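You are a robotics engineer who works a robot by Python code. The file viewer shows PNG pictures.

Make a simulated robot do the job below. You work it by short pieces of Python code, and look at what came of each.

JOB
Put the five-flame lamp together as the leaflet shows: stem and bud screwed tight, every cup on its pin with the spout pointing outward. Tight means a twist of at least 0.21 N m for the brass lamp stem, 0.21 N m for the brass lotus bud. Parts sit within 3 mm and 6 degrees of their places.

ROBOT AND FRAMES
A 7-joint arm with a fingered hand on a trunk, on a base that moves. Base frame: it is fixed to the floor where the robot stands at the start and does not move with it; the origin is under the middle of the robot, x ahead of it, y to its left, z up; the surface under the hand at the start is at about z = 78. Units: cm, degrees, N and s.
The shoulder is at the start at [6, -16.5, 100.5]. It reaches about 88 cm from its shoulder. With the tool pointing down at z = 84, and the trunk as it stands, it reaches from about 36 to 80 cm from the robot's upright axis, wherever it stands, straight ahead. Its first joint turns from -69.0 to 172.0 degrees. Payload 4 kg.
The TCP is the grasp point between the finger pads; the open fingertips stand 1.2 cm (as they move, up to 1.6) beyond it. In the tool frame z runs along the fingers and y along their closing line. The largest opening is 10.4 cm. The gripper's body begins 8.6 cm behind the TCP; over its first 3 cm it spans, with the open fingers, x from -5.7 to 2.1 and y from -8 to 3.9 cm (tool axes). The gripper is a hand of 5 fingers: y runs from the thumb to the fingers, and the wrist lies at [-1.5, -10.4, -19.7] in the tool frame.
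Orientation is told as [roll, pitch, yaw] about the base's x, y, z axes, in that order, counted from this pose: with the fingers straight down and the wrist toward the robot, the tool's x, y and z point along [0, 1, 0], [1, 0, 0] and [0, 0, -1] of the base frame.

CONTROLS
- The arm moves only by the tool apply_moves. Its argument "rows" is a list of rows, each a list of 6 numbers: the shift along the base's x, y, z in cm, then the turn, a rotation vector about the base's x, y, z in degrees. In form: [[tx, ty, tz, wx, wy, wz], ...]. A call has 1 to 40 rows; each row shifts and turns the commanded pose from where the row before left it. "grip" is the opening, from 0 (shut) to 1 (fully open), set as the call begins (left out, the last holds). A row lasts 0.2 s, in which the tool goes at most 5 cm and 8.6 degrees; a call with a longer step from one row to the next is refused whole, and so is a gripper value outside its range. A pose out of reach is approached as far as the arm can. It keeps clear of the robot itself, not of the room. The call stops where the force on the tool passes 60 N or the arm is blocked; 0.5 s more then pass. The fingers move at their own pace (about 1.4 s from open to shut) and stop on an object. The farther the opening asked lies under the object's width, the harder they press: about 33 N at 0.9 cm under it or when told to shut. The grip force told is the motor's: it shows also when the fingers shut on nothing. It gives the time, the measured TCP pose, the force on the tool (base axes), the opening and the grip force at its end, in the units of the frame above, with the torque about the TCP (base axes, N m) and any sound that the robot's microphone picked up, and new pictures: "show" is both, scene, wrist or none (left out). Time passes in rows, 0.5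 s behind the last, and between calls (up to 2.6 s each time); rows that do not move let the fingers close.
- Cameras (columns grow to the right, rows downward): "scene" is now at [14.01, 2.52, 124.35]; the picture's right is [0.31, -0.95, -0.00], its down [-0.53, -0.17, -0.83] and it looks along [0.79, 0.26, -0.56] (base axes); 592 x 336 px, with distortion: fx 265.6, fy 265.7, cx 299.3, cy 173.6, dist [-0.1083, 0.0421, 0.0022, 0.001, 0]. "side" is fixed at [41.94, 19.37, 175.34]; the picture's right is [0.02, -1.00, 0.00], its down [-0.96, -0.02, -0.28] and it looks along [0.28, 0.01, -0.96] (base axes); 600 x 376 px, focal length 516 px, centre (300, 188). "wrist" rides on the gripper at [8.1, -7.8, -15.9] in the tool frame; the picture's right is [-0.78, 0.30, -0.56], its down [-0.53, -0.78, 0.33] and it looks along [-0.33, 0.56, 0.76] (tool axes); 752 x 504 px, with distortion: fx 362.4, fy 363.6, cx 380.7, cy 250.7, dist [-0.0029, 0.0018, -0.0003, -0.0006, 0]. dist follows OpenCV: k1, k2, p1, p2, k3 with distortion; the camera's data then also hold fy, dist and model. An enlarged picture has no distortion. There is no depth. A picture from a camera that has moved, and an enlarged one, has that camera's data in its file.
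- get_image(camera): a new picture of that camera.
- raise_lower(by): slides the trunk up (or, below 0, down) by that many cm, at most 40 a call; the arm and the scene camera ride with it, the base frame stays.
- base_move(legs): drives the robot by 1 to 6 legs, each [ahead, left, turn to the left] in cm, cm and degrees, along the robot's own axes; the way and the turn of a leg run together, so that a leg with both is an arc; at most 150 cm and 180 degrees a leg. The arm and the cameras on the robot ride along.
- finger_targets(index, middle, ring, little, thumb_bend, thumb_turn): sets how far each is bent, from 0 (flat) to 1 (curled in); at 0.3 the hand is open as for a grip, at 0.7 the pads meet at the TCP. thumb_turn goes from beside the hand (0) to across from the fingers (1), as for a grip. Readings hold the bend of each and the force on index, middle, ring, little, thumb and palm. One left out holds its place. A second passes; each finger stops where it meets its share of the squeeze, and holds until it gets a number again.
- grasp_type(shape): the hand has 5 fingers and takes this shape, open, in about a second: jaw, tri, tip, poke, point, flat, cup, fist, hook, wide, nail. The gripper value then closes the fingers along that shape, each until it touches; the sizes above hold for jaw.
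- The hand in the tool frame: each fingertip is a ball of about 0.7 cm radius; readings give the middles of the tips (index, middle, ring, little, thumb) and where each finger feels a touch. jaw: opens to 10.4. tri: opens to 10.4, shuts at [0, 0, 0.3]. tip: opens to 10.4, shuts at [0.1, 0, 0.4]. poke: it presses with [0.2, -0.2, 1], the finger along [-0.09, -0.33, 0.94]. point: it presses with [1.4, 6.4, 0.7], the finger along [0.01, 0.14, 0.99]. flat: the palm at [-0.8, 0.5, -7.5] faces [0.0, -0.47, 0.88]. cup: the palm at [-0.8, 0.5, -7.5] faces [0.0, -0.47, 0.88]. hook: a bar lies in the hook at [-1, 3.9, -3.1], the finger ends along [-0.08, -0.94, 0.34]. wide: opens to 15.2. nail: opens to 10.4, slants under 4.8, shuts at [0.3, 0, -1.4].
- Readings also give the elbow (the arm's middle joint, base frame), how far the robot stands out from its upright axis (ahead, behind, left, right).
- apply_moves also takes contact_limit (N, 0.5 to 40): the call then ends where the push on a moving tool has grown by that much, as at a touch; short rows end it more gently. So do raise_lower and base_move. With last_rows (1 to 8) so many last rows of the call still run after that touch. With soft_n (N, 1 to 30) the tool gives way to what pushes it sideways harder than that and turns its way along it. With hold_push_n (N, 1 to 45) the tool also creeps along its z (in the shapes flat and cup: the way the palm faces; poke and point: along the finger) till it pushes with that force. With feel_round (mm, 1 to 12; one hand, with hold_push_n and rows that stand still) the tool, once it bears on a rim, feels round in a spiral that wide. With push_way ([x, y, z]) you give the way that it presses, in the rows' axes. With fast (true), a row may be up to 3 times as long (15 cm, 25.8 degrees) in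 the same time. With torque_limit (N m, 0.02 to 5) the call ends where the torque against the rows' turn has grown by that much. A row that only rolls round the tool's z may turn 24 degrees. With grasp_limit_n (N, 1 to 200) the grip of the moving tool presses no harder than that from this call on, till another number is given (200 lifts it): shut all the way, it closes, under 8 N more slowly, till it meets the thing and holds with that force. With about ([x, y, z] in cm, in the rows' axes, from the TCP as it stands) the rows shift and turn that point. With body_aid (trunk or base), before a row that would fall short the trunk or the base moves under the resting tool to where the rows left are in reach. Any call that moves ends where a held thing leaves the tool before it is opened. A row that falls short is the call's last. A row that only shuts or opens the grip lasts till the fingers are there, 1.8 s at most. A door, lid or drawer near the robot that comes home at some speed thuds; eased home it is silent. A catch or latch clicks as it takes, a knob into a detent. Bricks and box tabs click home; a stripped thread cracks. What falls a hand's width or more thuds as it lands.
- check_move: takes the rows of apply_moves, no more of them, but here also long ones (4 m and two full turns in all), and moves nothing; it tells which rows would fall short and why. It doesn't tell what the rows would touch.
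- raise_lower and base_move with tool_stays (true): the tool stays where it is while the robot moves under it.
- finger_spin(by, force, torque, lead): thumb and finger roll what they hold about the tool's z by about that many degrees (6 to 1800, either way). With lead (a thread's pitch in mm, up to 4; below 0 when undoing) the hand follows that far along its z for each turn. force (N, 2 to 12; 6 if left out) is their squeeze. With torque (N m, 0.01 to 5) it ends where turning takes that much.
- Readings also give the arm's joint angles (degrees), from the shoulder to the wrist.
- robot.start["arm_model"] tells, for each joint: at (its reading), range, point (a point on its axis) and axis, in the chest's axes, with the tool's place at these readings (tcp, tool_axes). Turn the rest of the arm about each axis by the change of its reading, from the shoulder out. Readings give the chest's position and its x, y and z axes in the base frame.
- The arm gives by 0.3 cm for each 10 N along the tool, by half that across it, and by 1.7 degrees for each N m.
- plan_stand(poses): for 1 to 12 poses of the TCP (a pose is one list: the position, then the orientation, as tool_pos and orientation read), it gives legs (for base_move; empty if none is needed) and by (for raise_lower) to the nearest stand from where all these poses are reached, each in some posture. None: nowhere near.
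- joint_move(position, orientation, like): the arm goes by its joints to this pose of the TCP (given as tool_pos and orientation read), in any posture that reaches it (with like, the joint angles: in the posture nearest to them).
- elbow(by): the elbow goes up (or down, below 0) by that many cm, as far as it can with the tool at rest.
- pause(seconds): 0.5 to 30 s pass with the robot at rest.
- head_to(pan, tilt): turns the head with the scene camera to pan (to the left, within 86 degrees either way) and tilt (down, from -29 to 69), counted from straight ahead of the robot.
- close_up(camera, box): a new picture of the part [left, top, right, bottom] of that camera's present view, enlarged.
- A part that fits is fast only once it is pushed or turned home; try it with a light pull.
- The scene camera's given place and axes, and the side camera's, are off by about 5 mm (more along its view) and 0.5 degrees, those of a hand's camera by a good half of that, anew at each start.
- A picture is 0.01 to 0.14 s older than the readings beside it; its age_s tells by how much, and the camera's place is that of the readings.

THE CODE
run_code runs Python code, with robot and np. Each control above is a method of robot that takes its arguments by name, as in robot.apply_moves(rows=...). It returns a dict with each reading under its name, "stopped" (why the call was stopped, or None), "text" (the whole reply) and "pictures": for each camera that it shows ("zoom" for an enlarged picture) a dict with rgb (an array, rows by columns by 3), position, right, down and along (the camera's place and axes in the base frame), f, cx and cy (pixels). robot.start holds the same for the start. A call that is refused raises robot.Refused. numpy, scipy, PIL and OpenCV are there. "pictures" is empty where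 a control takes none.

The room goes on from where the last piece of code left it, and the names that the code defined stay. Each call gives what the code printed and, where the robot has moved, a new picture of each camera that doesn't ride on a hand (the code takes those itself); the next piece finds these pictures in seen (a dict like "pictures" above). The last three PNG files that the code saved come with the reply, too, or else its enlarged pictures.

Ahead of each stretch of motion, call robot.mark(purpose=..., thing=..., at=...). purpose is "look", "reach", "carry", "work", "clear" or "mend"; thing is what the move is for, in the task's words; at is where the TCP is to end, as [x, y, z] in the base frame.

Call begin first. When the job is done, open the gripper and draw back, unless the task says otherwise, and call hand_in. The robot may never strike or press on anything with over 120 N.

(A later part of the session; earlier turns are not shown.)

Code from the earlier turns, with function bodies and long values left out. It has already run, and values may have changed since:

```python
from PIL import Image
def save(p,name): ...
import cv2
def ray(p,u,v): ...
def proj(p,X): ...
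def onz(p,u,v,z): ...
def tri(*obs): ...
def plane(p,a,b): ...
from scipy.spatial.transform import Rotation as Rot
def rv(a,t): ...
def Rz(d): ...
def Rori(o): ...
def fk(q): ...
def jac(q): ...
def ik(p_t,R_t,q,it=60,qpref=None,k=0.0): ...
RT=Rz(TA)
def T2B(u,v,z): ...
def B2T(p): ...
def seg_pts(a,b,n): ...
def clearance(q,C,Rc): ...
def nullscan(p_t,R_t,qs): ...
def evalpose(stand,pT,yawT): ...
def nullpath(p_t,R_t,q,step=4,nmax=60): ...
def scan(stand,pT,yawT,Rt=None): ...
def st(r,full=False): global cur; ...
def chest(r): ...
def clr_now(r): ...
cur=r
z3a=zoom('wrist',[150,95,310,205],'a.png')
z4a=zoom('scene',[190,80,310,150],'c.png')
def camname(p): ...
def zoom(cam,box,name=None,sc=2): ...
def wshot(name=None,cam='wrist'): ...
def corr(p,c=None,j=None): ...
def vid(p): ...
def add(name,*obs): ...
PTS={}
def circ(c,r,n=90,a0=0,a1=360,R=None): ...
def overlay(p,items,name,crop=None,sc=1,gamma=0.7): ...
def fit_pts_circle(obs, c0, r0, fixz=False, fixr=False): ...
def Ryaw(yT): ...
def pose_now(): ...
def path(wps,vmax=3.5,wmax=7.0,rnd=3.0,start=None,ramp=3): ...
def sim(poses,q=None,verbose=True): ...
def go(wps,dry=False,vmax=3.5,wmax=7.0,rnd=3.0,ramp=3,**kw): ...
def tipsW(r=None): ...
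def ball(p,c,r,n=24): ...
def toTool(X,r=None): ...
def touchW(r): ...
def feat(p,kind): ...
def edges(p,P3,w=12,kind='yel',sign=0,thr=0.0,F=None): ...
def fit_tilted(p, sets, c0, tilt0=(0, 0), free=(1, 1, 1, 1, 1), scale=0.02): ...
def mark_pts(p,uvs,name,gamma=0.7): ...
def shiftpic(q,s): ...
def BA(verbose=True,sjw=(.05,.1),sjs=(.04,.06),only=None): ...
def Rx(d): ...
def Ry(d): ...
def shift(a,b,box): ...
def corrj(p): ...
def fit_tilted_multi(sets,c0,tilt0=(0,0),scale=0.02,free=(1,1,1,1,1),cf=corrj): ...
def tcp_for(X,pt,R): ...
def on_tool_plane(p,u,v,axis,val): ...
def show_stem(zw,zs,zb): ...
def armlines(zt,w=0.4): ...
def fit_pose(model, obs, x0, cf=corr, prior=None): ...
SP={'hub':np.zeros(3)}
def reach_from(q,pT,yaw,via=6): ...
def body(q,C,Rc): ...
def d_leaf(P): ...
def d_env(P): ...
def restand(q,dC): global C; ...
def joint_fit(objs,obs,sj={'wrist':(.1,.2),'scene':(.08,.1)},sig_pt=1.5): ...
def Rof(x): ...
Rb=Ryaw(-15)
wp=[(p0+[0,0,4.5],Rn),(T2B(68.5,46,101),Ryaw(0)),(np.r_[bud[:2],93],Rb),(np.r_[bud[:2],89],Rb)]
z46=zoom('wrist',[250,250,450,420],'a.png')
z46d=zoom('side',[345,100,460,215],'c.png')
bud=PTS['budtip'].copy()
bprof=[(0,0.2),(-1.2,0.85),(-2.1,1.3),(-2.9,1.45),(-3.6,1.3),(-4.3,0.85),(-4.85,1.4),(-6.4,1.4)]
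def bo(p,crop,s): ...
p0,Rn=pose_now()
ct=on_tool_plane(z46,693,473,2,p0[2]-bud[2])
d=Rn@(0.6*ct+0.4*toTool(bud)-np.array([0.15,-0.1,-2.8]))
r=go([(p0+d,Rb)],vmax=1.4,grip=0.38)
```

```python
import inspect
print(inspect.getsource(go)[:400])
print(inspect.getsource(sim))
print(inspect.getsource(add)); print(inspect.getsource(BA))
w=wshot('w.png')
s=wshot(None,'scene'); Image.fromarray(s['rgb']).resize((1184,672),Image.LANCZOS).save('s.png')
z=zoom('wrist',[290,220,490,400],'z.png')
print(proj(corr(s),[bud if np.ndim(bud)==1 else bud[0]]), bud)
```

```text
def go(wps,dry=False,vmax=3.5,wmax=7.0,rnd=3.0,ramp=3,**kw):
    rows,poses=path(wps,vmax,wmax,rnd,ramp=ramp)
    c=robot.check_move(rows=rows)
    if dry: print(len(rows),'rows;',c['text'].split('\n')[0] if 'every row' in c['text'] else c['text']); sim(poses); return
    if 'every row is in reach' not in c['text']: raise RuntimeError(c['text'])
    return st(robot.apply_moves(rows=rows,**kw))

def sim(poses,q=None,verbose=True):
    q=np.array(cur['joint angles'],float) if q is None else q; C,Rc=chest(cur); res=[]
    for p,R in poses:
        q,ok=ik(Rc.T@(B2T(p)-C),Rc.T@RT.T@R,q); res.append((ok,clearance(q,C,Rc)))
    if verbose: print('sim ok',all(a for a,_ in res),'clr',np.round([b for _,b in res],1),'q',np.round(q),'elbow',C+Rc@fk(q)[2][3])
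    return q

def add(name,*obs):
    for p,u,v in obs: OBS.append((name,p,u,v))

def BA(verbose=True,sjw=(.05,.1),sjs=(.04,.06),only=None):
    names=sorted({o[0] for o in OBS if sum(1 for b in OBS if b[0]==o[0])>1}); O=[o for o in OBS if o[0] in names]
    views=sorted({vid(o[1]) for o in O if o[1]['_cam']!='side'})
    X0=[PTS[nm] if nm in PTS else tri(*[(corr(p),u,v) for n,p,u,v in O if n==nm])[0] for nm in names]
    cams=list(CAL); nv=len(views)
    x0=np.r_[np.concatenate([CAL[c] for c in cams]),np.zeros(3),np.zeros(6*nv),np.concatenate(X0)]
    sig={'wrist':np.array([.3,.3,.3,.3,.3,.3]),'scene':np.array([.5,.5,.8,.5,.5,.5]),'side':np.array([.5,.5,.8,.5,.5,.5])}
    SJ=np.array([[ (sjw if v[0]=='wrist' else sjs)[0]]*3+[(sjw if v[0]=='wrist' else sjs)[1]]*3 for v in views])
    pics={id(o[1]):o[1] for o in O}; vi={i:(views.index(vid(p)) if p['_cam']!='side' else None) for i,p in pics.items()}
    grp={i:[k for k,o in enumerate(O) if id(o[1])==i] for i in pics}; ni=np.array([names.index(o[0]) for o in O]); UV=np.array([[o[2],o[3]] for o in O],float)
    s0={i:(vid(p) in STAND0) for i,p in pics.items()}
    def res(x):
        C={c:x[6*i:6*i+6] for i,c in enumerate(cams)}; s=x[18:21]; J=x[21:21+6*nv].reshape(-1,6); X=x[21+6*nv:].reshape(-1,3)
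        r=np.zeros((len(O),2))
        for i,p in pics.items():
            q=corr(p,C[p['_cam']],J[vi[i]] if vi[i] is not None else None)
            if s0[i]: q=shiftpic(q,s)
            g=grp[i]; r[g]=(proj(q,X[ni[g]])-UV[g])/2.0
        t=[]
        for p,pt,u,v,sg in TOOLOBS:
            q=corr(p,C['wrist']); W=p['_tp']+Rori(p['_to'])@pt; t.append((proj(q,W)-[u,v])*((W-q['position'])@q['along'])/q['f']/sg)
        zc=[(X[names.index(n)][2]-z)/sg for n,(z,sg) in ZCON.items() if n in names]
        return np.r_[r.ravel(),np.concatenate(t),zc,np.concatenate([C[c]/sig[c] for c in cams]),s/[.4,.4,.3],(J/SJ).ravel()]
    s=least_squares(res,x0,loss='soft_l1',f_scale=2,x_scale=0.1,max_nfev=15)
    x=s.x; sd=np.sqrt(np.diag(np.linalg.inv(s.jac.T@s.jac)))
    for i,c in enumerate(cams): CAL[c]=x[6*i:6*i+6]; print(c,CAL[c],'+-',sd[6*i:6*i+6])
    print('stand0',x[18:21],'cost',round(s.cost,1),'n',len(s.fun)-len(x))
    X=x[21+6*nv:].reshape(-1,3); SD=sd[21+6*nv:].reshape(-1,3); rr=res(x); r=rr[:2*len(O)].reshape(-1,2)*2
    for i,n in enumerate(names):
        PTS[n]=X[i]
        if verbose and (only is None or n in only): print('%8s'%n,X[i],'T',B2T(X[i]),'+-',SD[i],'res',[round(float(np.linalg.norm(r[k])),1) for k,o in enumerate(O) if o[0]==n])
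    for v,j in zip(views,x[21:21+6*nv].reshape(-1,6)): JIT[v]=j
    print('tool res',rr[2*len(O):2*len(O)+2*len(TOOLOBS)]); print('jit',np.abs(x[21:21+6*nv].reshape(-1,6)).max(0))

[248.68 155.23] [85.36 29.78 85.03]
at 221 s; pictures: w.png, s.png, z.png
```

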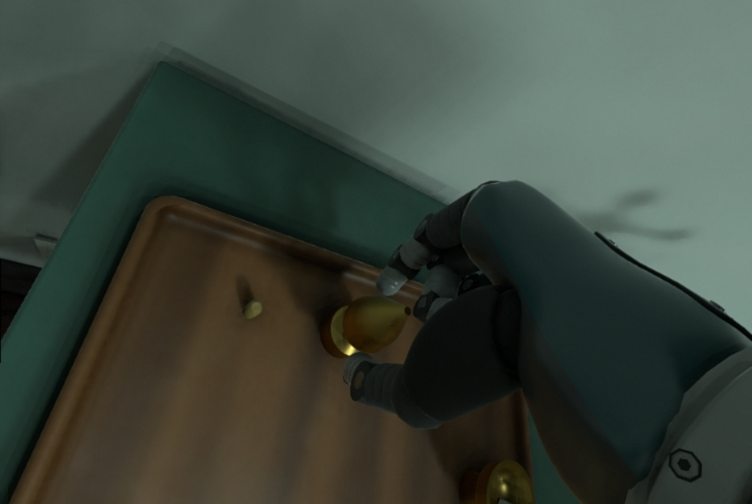

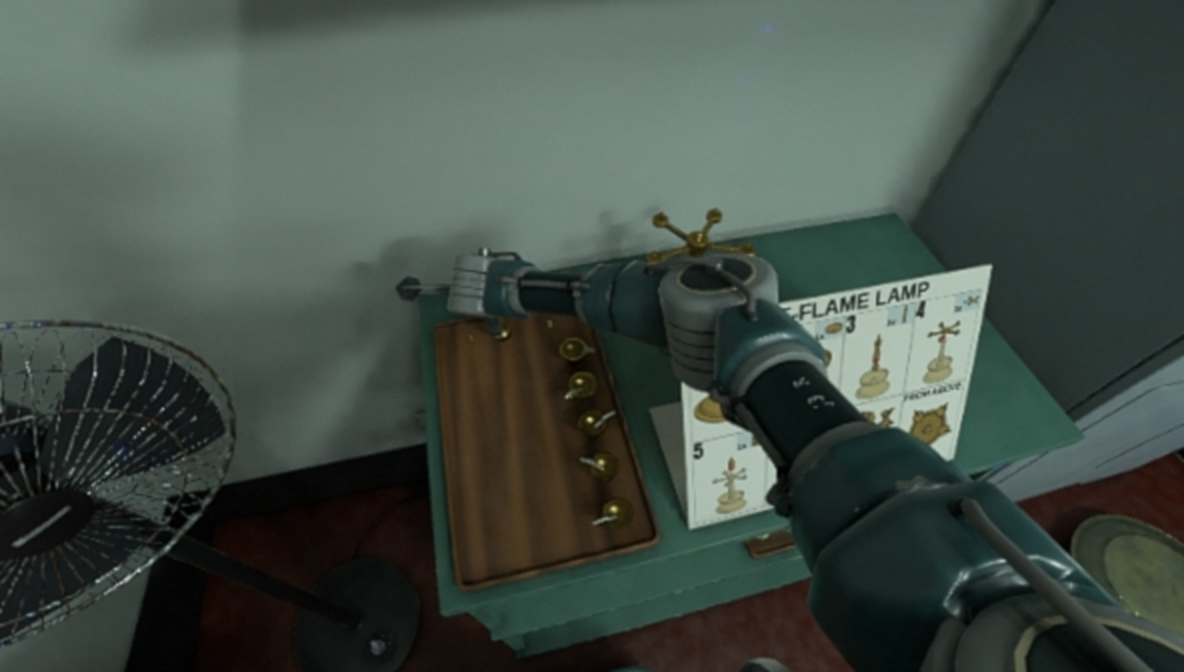

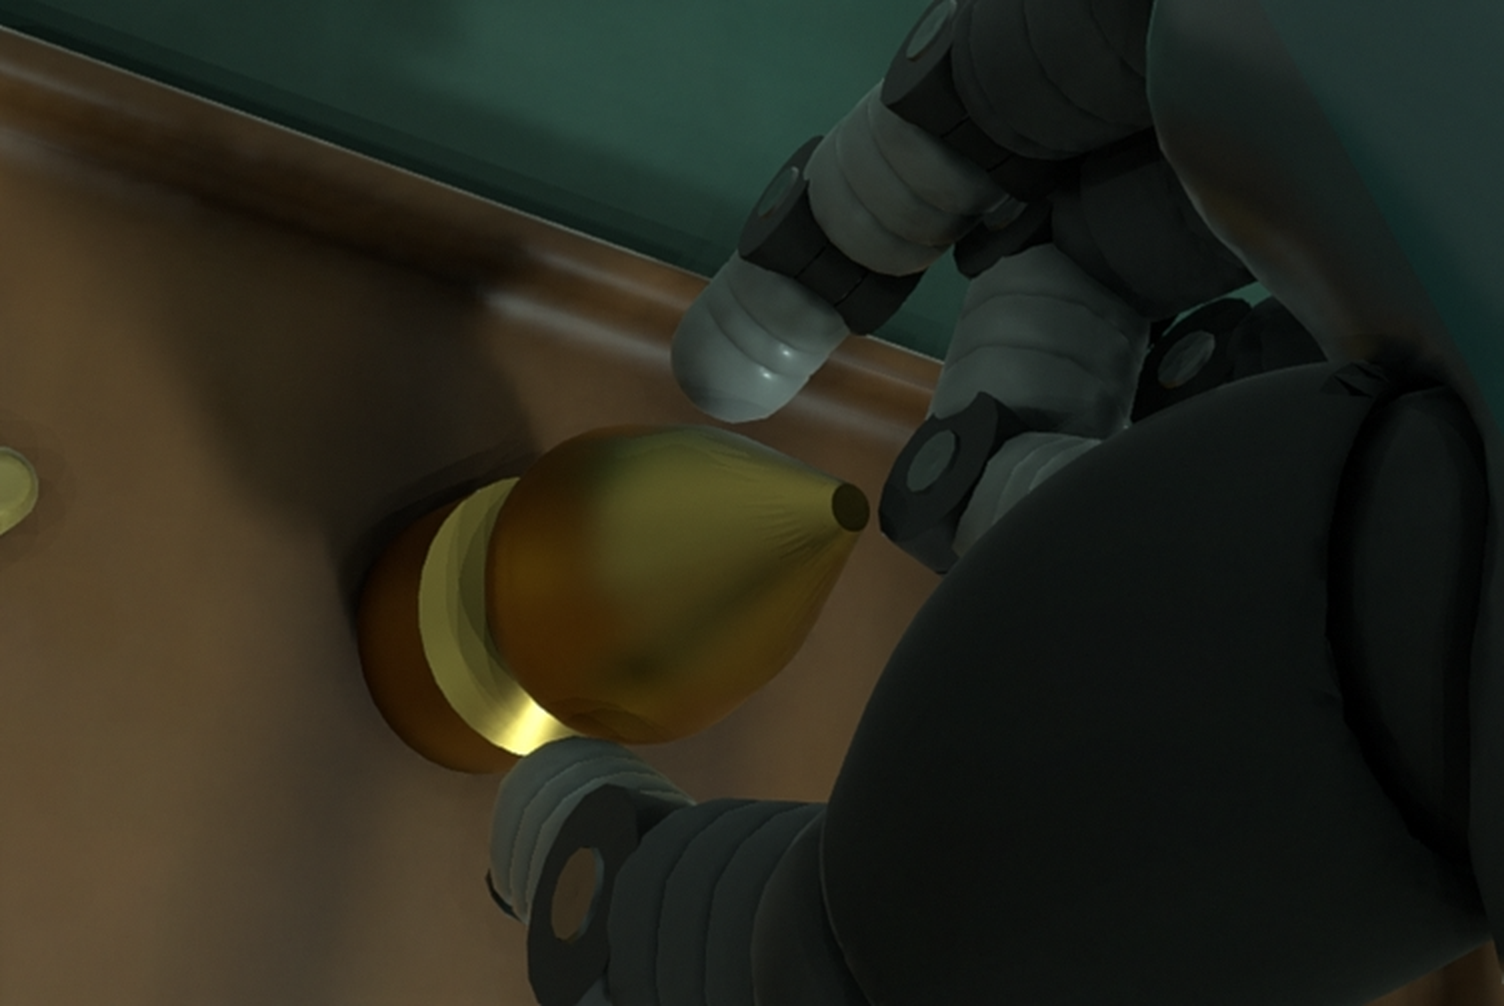

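```python
r=st(robot.apply_moves(rows=[[0,0,-0.12,0,0,0],[0,0,-0.1,0,0,0]]+[[0]*6]*4,grip=0.0,grasp_limit_n=12))
print(r['fingertips']); 
z48=zoom('wrist',[290,220,490,400],'z.png')
```

```text
t 222.5 stop None pos [85.43, 29.64, 82.01] T [70.64 56.46 82.01] ori [0.2, -0.2, -34.4] F [0.2, -1.0, 1.6] M [-0.04, 0.02, -0.04] gap 2.7 gf 11.9
   q [66.4, 7.6, -97.3, 51.5, 36.5, -56.1, 82.9] elbowT [ 38.8   37.15 114.49] ff [9.7, 0.1, 0.1, 0.0, 9.6, 0.1] clr 5.1
   extra {'mean force': [0.24, -0.14, 0.26], 'touch': [[0.15, 1.44, 0.41], None, None, None, [-0.01, -1.57, 0.45]], "joints allow a turn about the tool's z of": [30.0, -40.0]}
[[0.1, 1.82, 0.27], [-0.94, -0.43, -5.0], [-2.48, -0.74, -5.91], [-3.56, -0.83, -6.47], [-0.1, -2.02, 0.26]]
at 223 s; pictures: scene, side, z.png
```

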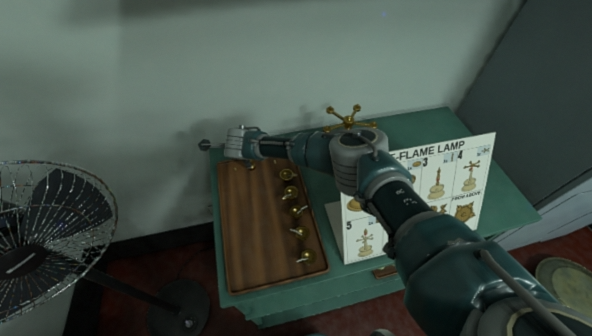

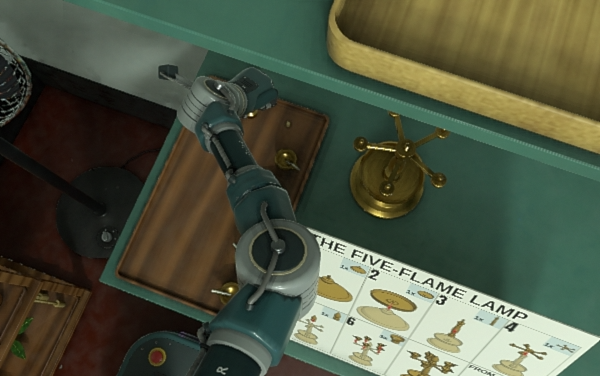

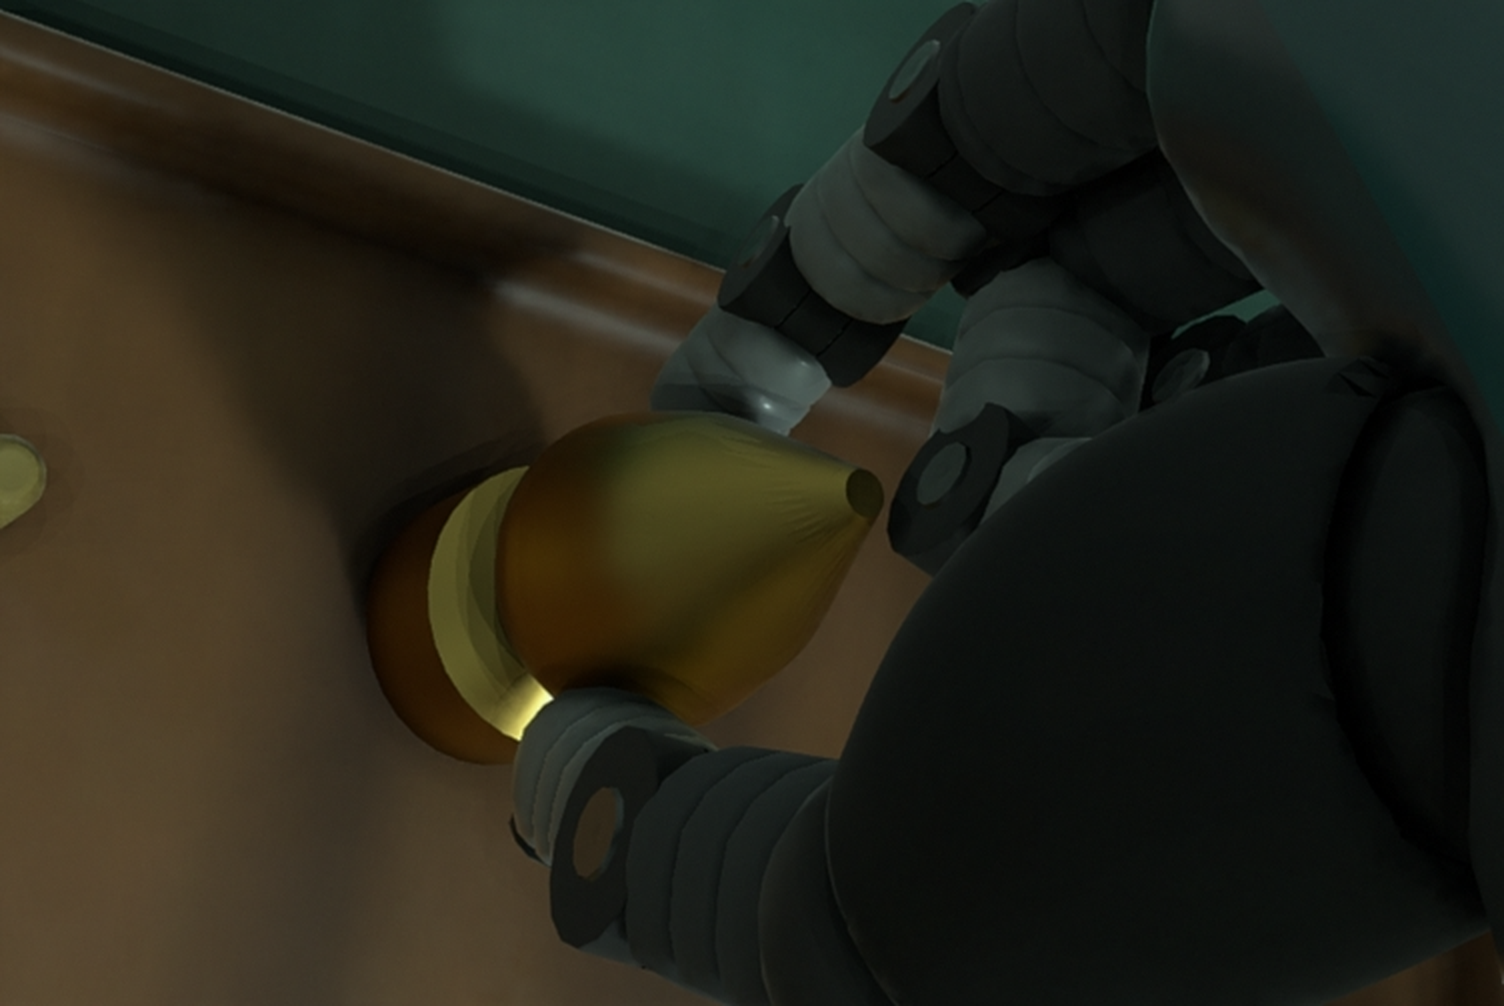

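```python
print([ (j['range']) for j in robot.start['arm_model']['joints']] if 'joints' in robot.start['arm_model'] else robot.start['arm_model'])
C,Rc=chest(cur)
def trace(dz,wps,q=None):
    q=np.array(cur['joint angles'],float) if q is None else q
    C2=C+[0,0,dz]; out=[]
    for p,R in wps:
        q,ok=ik(Rc.T@(B2T(p)-C2),Rc.T@RT.T@R,q); out.append((ok,np.round(q),round(clearance(q,C2,Rc),1)))
    return out
for dz in [0,8]:
    print('dz',dz)
    p0,R0_=pose_now()
    rows,poses=path([([85.4,29.6,104],Ryaw(-15)),([71.2,2.65,104],Ryaw(55)),([71.2,2.65,101],Ryaw(55)),([71.2,2.65,101],Ryaw(-95))],start=(p0+[0,0,dz],R0_))
    o=trace(dz,poses)
    for (p,R),x in list(zip(poses,o))[::4]: print(np.round(p),x)
```

```text
{'at': [99.46, 41.63, -52.0, 117.14, 79.13, -115.39, 66.15], 'range': [[-66.0, 170.0], [-23.0, 147.0], [-147.0, 147.0], [2.0, 144.0], [-164.0, 164.0], [-115.0, 115.0], [-172.0, 172.0]], 'point': [[5.76, -9.26, 0.03], [5.76, -16.26, 0.04], [13.28, -23.03, 1.33], [31.65, -37.65, 5.72], [33.66, -29.81, 12.3], [34.36, -11.78, 24.47], [37.68, -11.8, 20.09]], 'axis': [[0.0, -1.0, 0.0024], [0.1667, -0.0024, -0.986], [0.737, -0.664, 0.1262], [-0.5347, -0.4585, 0.7099], [0.0318, 0.8285, 0.5591], [0.7285, -0.4022, 0.5546], [0.6046, -0.0033, -0.7965]], 'slides': [False, False, False, False, False, False, False], 'tcp': [44.87, -10.36, 4.77], 'tool_axes': [[0.0001, 1.0, -0.0041], [1.0, 0.0, 0.0035], [0.0035, -0.0041, -1.0]]}
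dz 0
[85. 30. 83.] (True, array([ 67.,   9., -97.,  53.,  37., -57.,  83.]), np.float64(5.3))
[85. 30. 96.] (True, array([ 78.,  15., -93.,  69.,  44., -70.,  80.]), np.float64(9.7))
[ 83.  25. 104.] (True, array([ 84.,  27., -89.,  81.,  52., -69.,  64.]), np.float64(10.0))
[ 77.  15. 104.] (True, array([ 83.,  47., -87.,  84.,  76., -52.,  16.]), np.float64(10.9))
[ 72.   4. 104.] (True, array([ 78.,  53., -79.,  66., 108., -61., -45.]), np.float64(12.0))
[ 71.   3. 101.] (True, array([ 77.,  57., -82.,  73., 100., -51., -27.]), np.float64(11.9))
[ 71.   3. 101.] (True, array([ 81.,  60., -90.,  84.,  73., -47.,  23.]), np.float64(12.9))
[ 71.   3. 101.] (True, array([ 82.,  56., -91.,  89.,  53., -61.,  63.]), np.float64(12.6))
[ 71.   3. 101.] (True, array([ 82.,  49., -91.,  86.,  48., -80.,  89.]), np.float64(13.1))
[ 71.   3. 101.] (True, array([ 82.,  40., -89.,  75.,  50., -97., 109.]), np.float64(9.7))
[ 71.   3. 101.] (True, array([  81.,   33.,  -87.,   63.,   53., -106.,  122.]), np.float64(6.6))
dz 8
[85. 30. 91.] (True, array([ 67.,   9., -97.,  53.,  37., -57.,  83.]), np.float64(9.7))
[ 85.  29. 103.] (True, array([ 77.,  16., -93.,  69.,  44., -69.,  79.]), np.float64(9.8))
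[ 80.  19. 104.] (True, array([ 79.,  38., -94.,  81.,  57., -49.,  45.]), np.float64(10.5))
[ 74.   9. 104.] (True, array([ 76.,  50., -89.,  72.,  99., -43., -24.]), np.float64(11.4))
[ 71.   3. 101.] (True, array([ 70.,  51., -83.,  60., 114., -50., -54.]), np.float64(11.8))
[ 71.   3. 101.] (True, array([ 76.,  56., -96.,  75.,  89., -34.,  -3.]), np.float64(12.3))
[ 71.   3. 101.] (True, array([  78.,   55., -100.,   83.,   55.,  -43.,   53.]), np.float64(12.6))
[ 71.   3. 101.] (True, array([ 77.,  50., -97.,  83.,  45., -63.,  84.]), np.float64(12.7))
[ 71.   3. 101.] (True, array([ 76.,  42., -95.,  76.,  46., -81., 105.]), np.float64(12.1))
[ 71.   3. 101.] (True, array([ 76.,  33., -92.,  62.,  52., -95., 121.]), np.float64(7.5))
at 223 s; pictures: none, as the robot has not moved
```

```python
robot.mark(purpose="carry",thing="brass lotus bud",at=[71.17,2.65,101.0])
r=st(robot.raise_lower(by=8))
print(r['fingertips'], r['chest position'])
z49=zoom('wrist',[290,220,490,400],'z.png')
```

```text
t 224.1 stop None pos [85.35, 29.49, 89.97] T [70.61 56.29 89.97] ori [0.0, -0.1, -34.4] F [0.5, 0.1, -2.1] M [-0.02, -0.03, -0.01] gap 2.56 gf 12.2
   q [66.6, 7.5, -98.3, 51.4, 37.1, -55.7, 83.4] elbowT [ 38.83  37.14 122.76] ff [9.3, 0.0, 0.1, 0.1, 9.5, 0.0] clr 9.9
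   extra {'touch': [[0.16, 1.25, 0.36], None, None, None, [-0.01, -1.53, 0.37]]}
[[0.01, 1.79, 0.22], [-0.85, -0.26, -5.94], [-2.45, -0.29, -6.63], [-3.73, -0.5, -7.11], [-0.1, -2.02, 0.26]] [20.54, 51.94, 136.41]
at 224 s; pictures: scene, side, z.png
```

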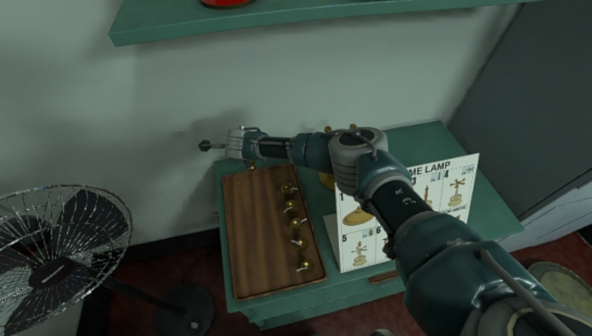

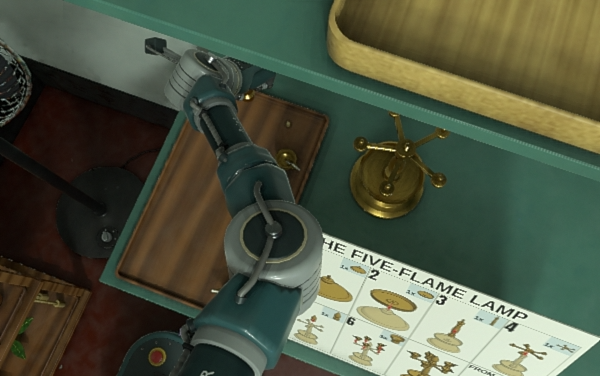

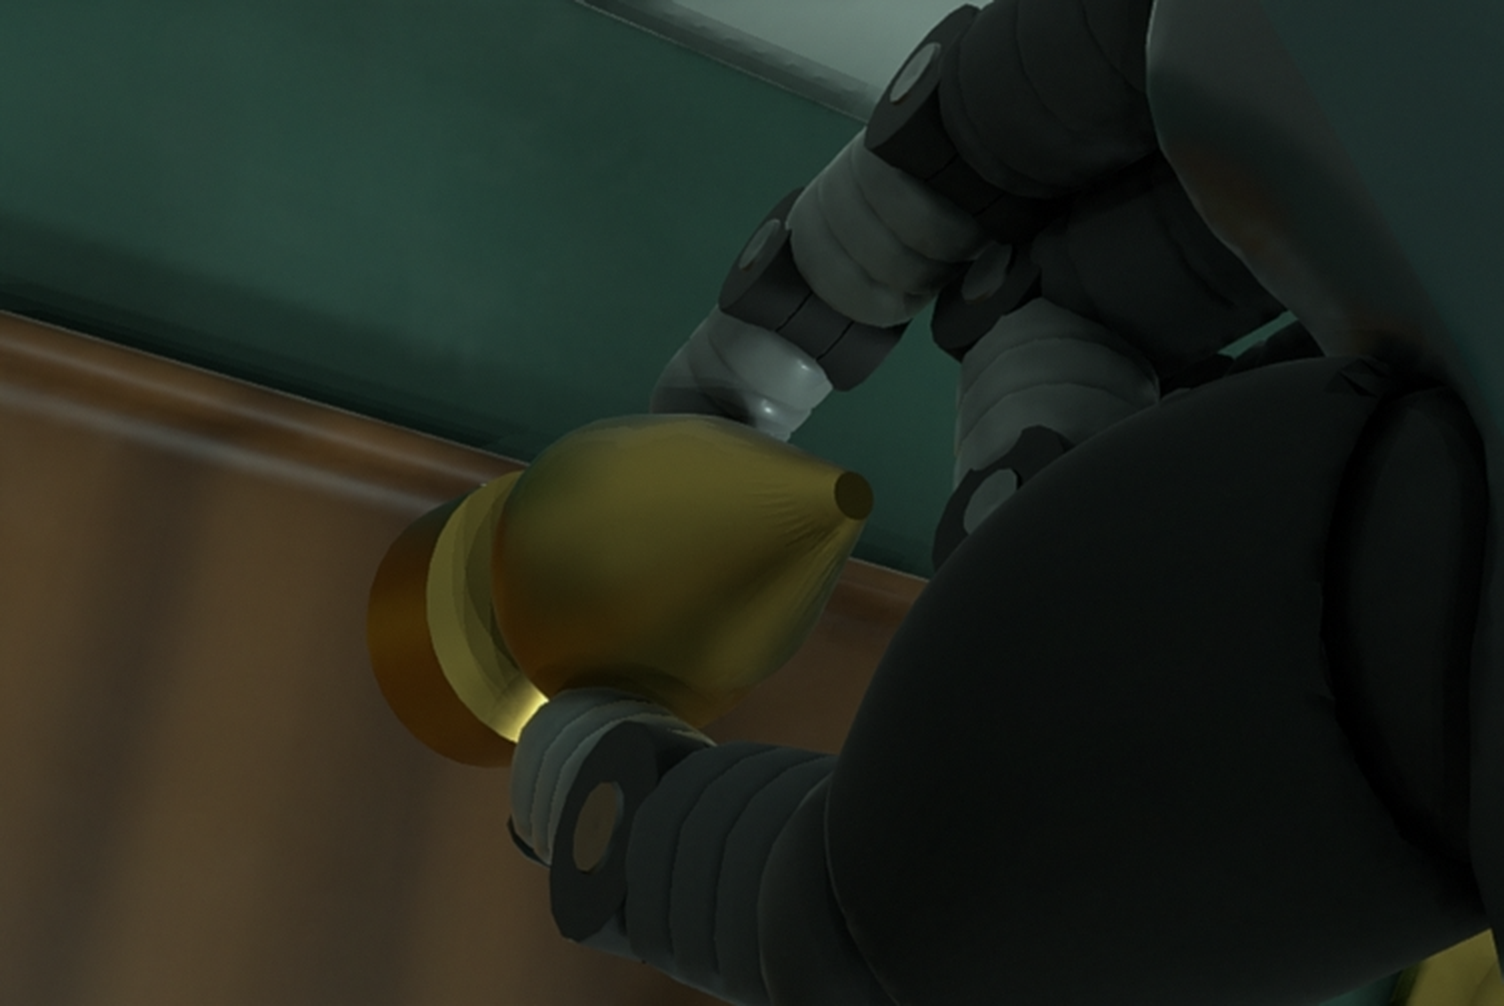

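```python
wps=[(T2B(69.5,46,104.5),Ryaw(5)),(np.array([71.17,2.65,105.0]),Ryaw(35)),(np.array([71.17,2.65,103.3]),Ryaw(35))]
go(wps,dry=True,vmax=3.0)
r=go(wps,vmax=3.0)
print(r['fingertips'])
s=wshot(None,'scene'); sd=wshot(None,'side')
print(proj(corr(s),[71.17,2.65,98.65]),proj(corr(sd),[71.17,2.65,98.65]))
z50=zoom('wrist',[250,220,490,420],'z.png')
```

```text
16 rows; every row is in reach
sim ok True clr [ 9.8  9.8  9.9  9.9 10.  10.  10.2  9.9 10.  10.3 10.5 10.9 11.2 11.6 12.  12.6] q [ 76.  56. -91.  70. 104. -41. -29.] elbow [ 28.14  12.74 131.21]
t 228.0 stop None pos [71.18, 2.66, 103.44] T [ 66.21  26.27 103.44] ori [0.0, -0.1, 15.2] F [0.4, 0.3, -2.9] M [-0.01, 0.02, 0.01] gap 2.56 gf 12.2
   q [75.6, 55.9, -89.7, 71.9, 102.0, -41.9, -27.0] elbowT [ 27.92  12.77 130.99] ff [9.7, 0.0, 0.1, 0.0, 9.6, 0.0] clr 12.7
   extra {'touch': [[0.03, 1.33, 0.4], None, None, None, [-0.15, -1.55, 0.43]], "joints allow a turn about the tool's z of": [170.0, -50.0]}
[[0.01, 1.79, 0.22], [-0.85, -0.26, -5.94], [-2.45, -0.29, -6.63], [-3.73, -0.5, -7.11], [-0.07, -1.99, 0.16]]
[345.04 135.45] [407.54 145.43]
at 228 s; pictures: scene, side, z.png
```

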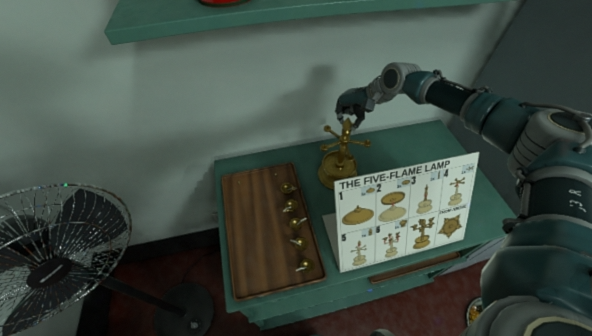

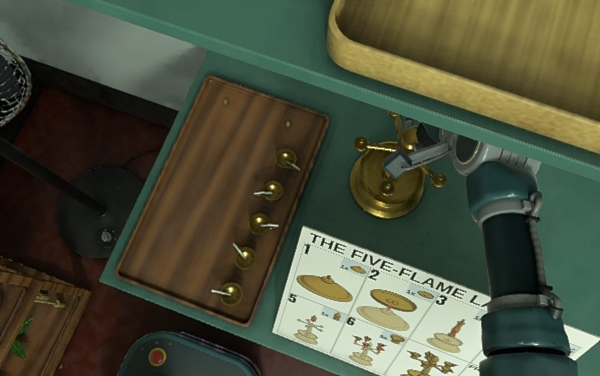

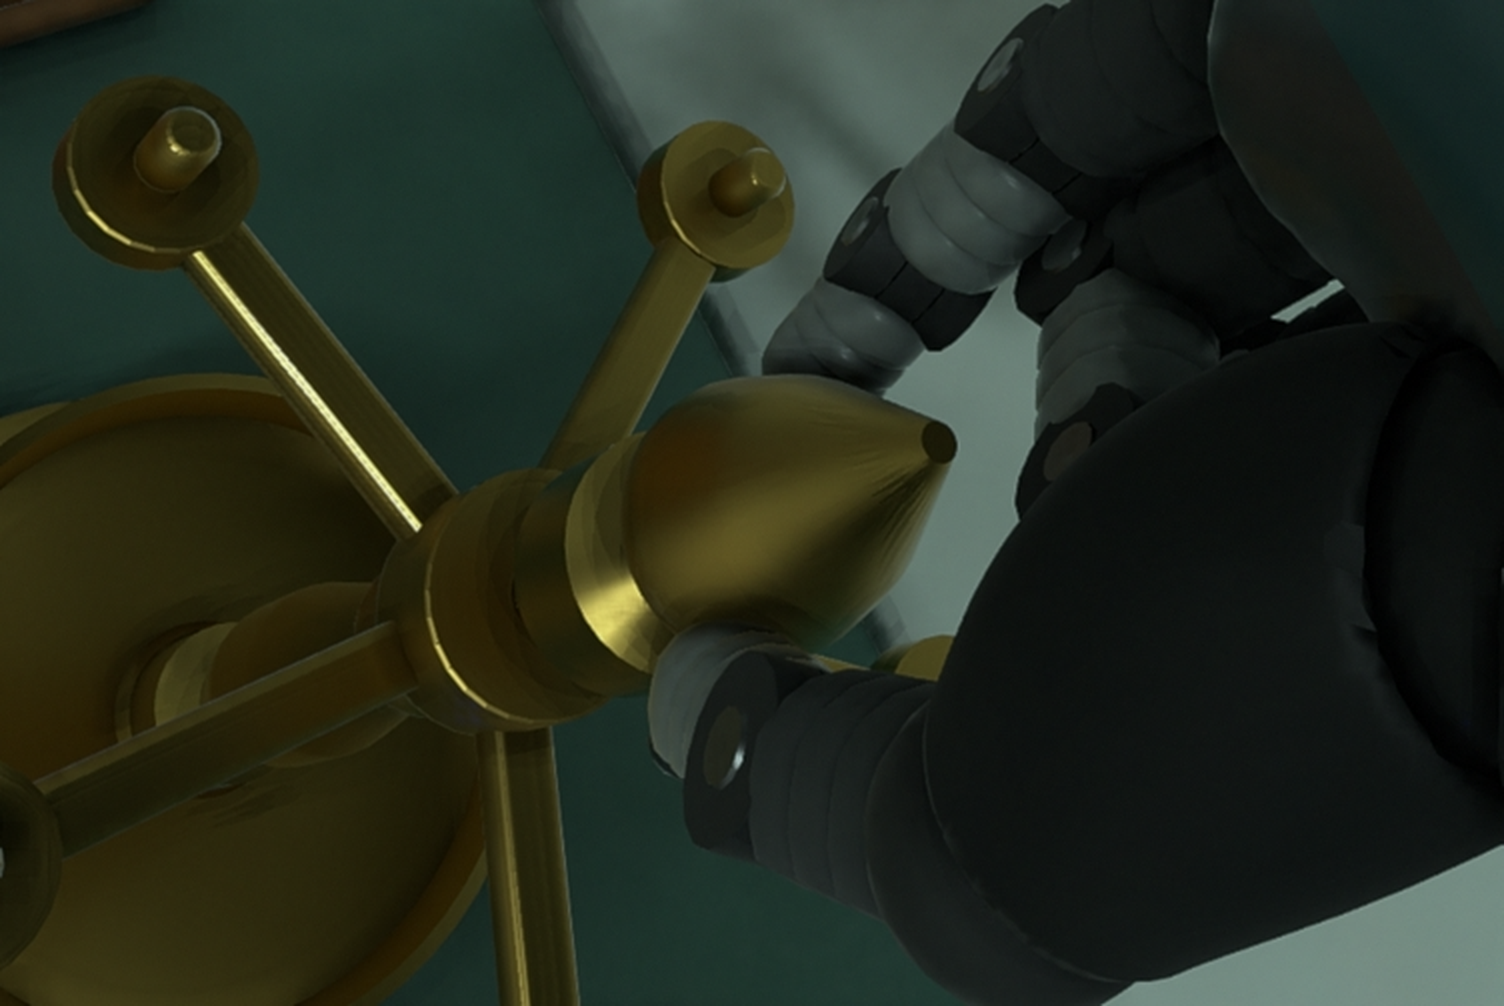

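```python
print(SP)
sz50=zoom('scene',[315,105,381,160],'sz.png')
z50b=zoom('wrist',[290,280,420,380],'z.png')
z50c=zoom('wrist',[200,220,420,480],'z2.png')
def bright(p,name,g=0.65): Image.fromarray((255*(p['rgb']/255.)**g).astype(np.uint8)).save(name)
bright(sz50,'sz.png',0.75); bright(z50b,'z.png'); bright(z50c,'z2.png')
print(sz50['rgb'].shape,z50b['rgb'].shape,z50c['rgb'].shape)
```

```text
{'hub': array([0., 0., 0.]), 'pd': array([7.2, 0. , 0.2]), 'padd': array([ 7.2,  0. , -0.9]), 'pc': array([2.22, 6.85, 0.2 ]), 'padc': array([ 2.22,  6.85, -0.9 ]), 'pa': array([-5.82,  4.23,  0.2 ]), 'pada': array([-5.82,  4.23, -0.9 ]), 'pb': array([-5.82, -4.23,  0.2 ]), 'padb': array([-5.82, -4.23, -0.9 ]), 'pe': array([ 2.22, -6.85,  0.2 ]), 'pade': array([ 2.22, -6.85, -0.9 ])}
(670, 1184, 3) (1006, 1504, 3) (1006, 1504, 3)
at 228 s; pictures: sz.png, z.png, z2.png
```

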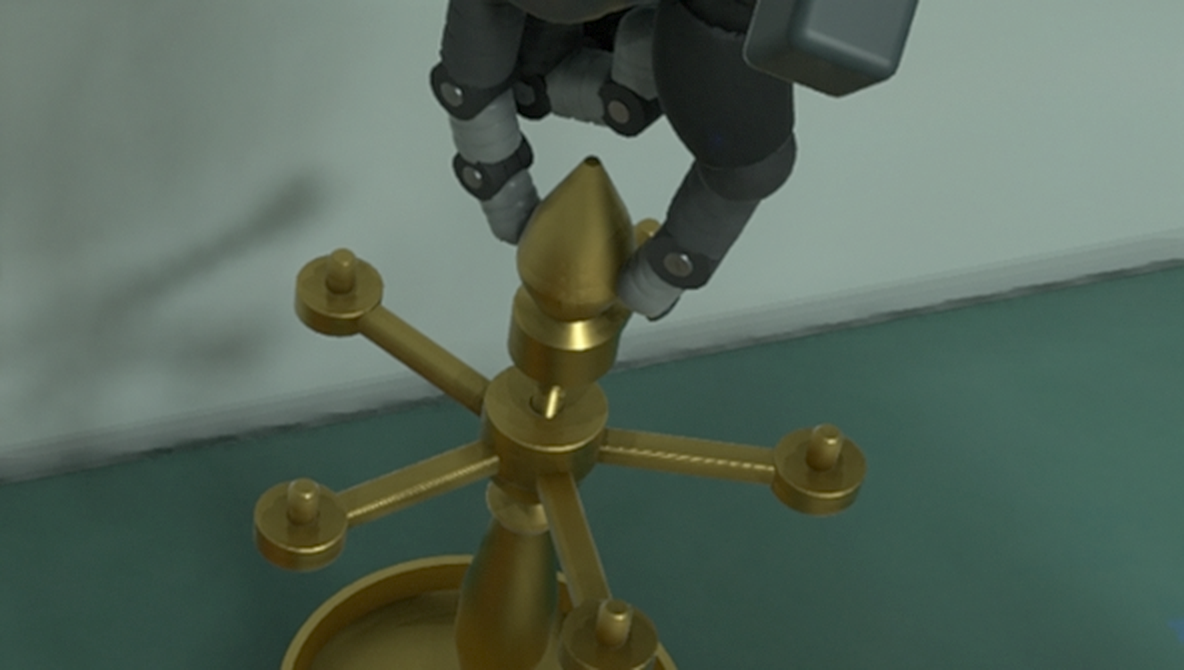

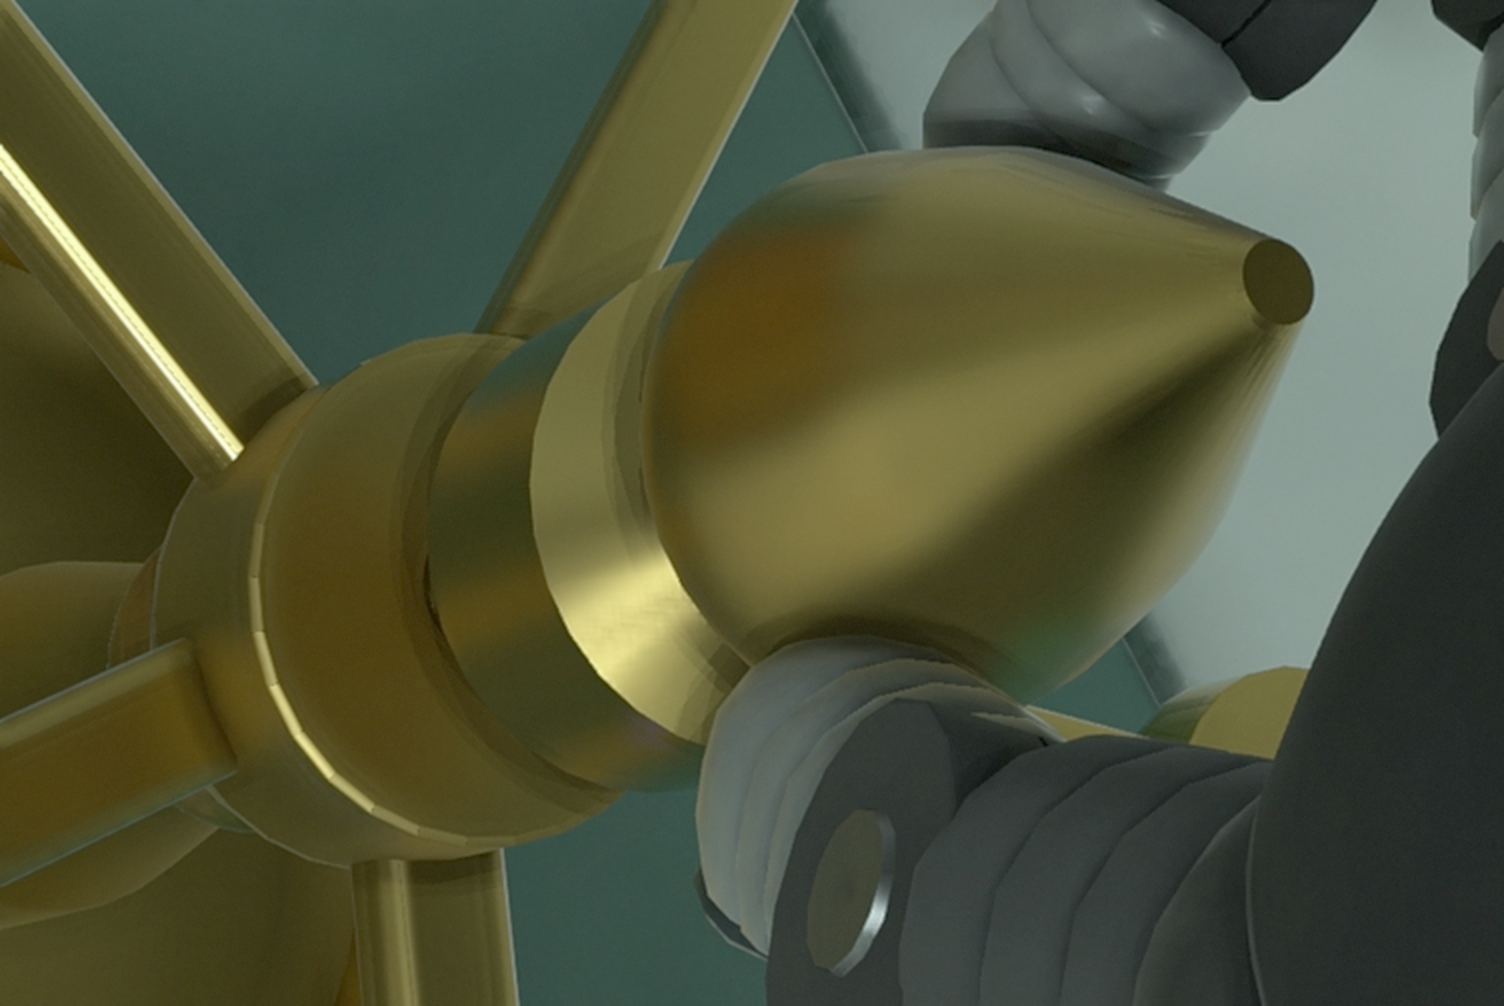

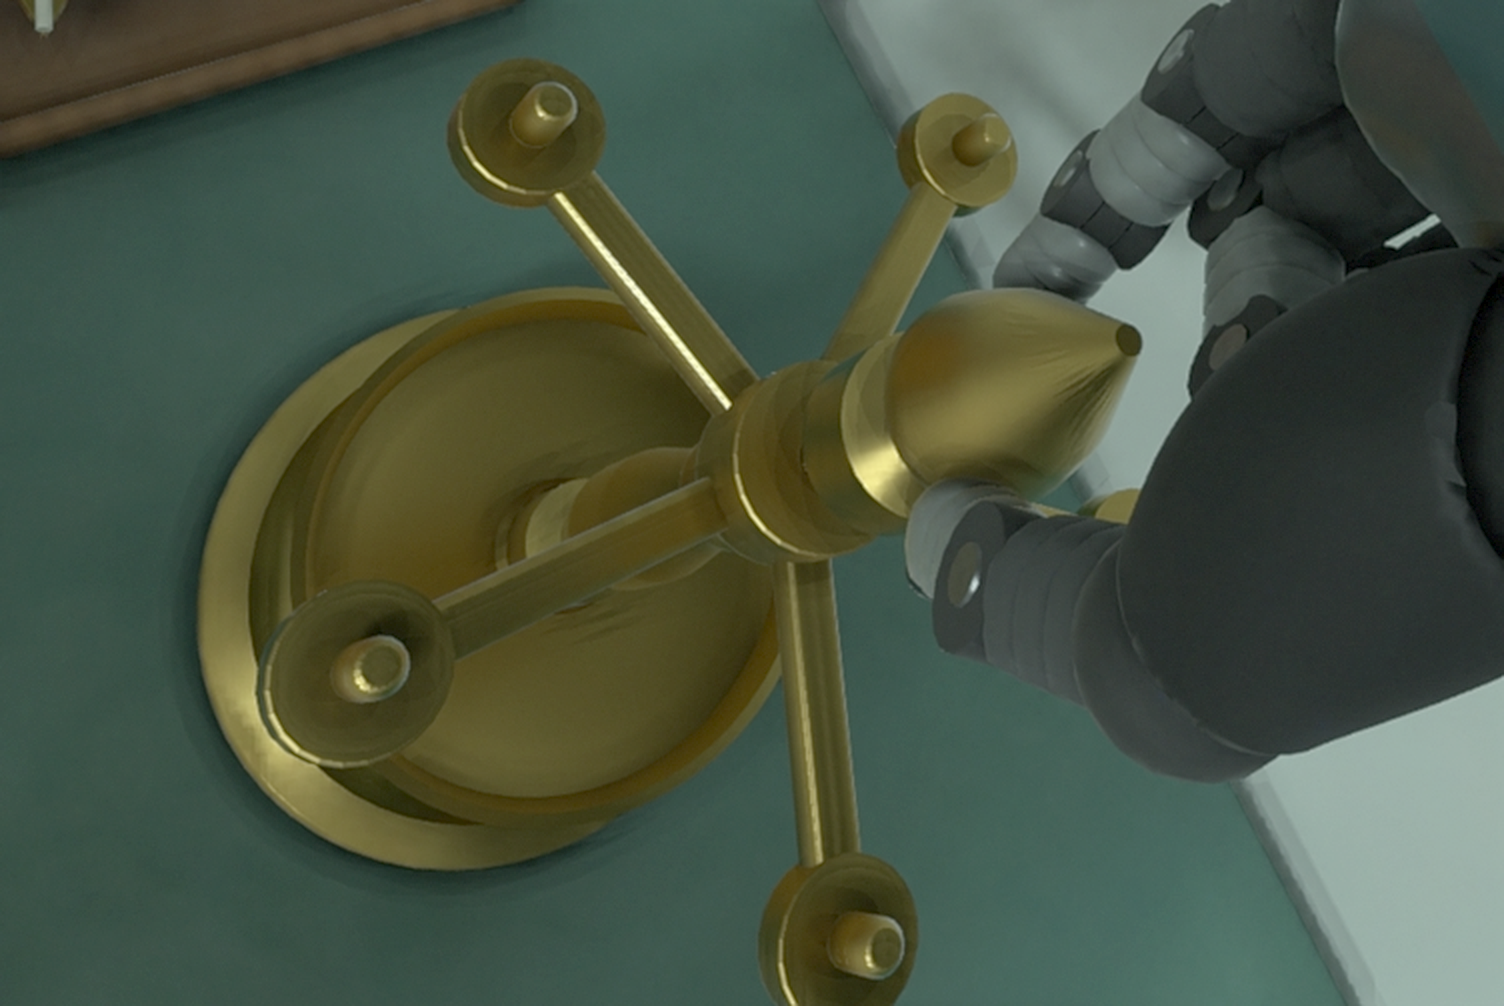

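```python
obs=[('pt',sz50,'sp',SP['pd'],342,256),('pt',sz50,'sp',SP['pc'],303,487),('pt',sz50,'sp',SP['pa'],615,609),('pt',sz50,'sp',SP['pb'],827,433),('pt',sz50,'sp',SP['pe'],648,227),
('pt',z50c,'sp',SP['pd'],990,130),('pt',z50c,'sp',SP['pc'],553,102),('pt',z50c,'sp',SP['pa'],381,665),('pt',z50c,'sp',SP['pb'],883,945),
('pt',z50b,'bud',[0,0,6.38],1278,281),('pt',sz50,'bud',[0,0,6.38],593,161),
('circ',z50b,'bud',[0,0,1.38],1.4,[(531,490),(537,420),(562,355),(600,310),(650,275),(541,565),(570,635),(620,693),(680,737)]),
('circ',z50b,'bud',[0,0,0],1.4,[(428,510),(440,440),(470,395),(432,590),(455,660),(500,725),(560,770),(620,790)]),
('circ',sz50,'bud',[0,0,1.38],1.4,[(514,305),(530,332),(560,348),(590,347),(615,330)]),
('circ',sz50,'bud',[0,0,0],1.4,[(509,352),(525,378),(555,390),(590,383),(612,365)]),
('circ',z50b,'sp',[0,0,0],1.57,[(258,570),(262,650),(300,740),(370,810),(450,840),(265,490),(300,420),(360,367),(450,335)]),
('circ',sz50,'sp',[0,0,0],1.57,[(484,400),(500,432),(545,450),(590,438),(607,410)])]
F=joint_fit({'sp':(np.array([71.17,2.65,97.62,0,0,9.7]),np.array([.3,.3,.3,1,1,3])),'bud':(np.array([71.18,2.66,99.9,0,0,0]),np.array([.5,.5,.5,4,4,.01]))},obs)
def ovl(p,F,items,name,gamma=0.7):
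    q=corr(p,None,F['_J'].get(vid(p))); im=(255*(p['rgb']/255.)**gamma).astype(np.uint8).copy()
    cols=[(255,0,0),(0,255,255),(255,0,255),(0,255,0),(255,255,255),(80,80,255)]
    for i,(n,L) in enumerate(items):
        x=F[n]; R=Rot.from_rotvec(np.radians([x[3],x[4],0])).as_matrix()@Rz(x[5])
        for u,v in np.atleast_2d(proj(q,x[:3]+np.atleast_2d(L)@R.T)):
            if abs(u)<1e4 and abs(v)<1e4: cv2.circle(im,(int(round(u*16)),int(round(v*16))),22,cols[i%6],-1,cv2.LINE_AA,4)
    Image.fromarray(im).save(name)
def lc(z,r,c=(0,0),n=40): a=np.linspace(0,2*np.pi,n,endpoint=False); return np.c_[c[0]+r*np.cos(a),c[1]+r*np.sin(a),np.full(n,z)]
it=[('bud',np.r_[lc(0,1.4),lc(1.38,1.4),[[0,0,6.38]]]),('sp',np.r_[lc(0,1.57),lc(0,.4),lc(1.05,.4),[SP[k] for k in SP if len(k)==2]])]
ovl(sz50,F,it,'sz.png'); ovl(z50b,F,it,'z.png')
```

```text
res [0.5, 0.2, 0.3, 0.5, 0.4, 1.5, 1.2, 1.3, 0.8, 0.1, 0.5, 0.5, 0.8, 1.0, 1.0, 1.6, 0.8]
sp [71.18  2.68 97.62  0.27  0.14 10.47] +- [0.1  0.1  0.1  0.28 0.28 0.17]
bud [71.09  2.58 99.72 -2.32 -0.07  0.  ] +- [0.1  0.1  0.11 0.26 0.3  0.01]
at 228 s; pictures: sz.png, z.png
```

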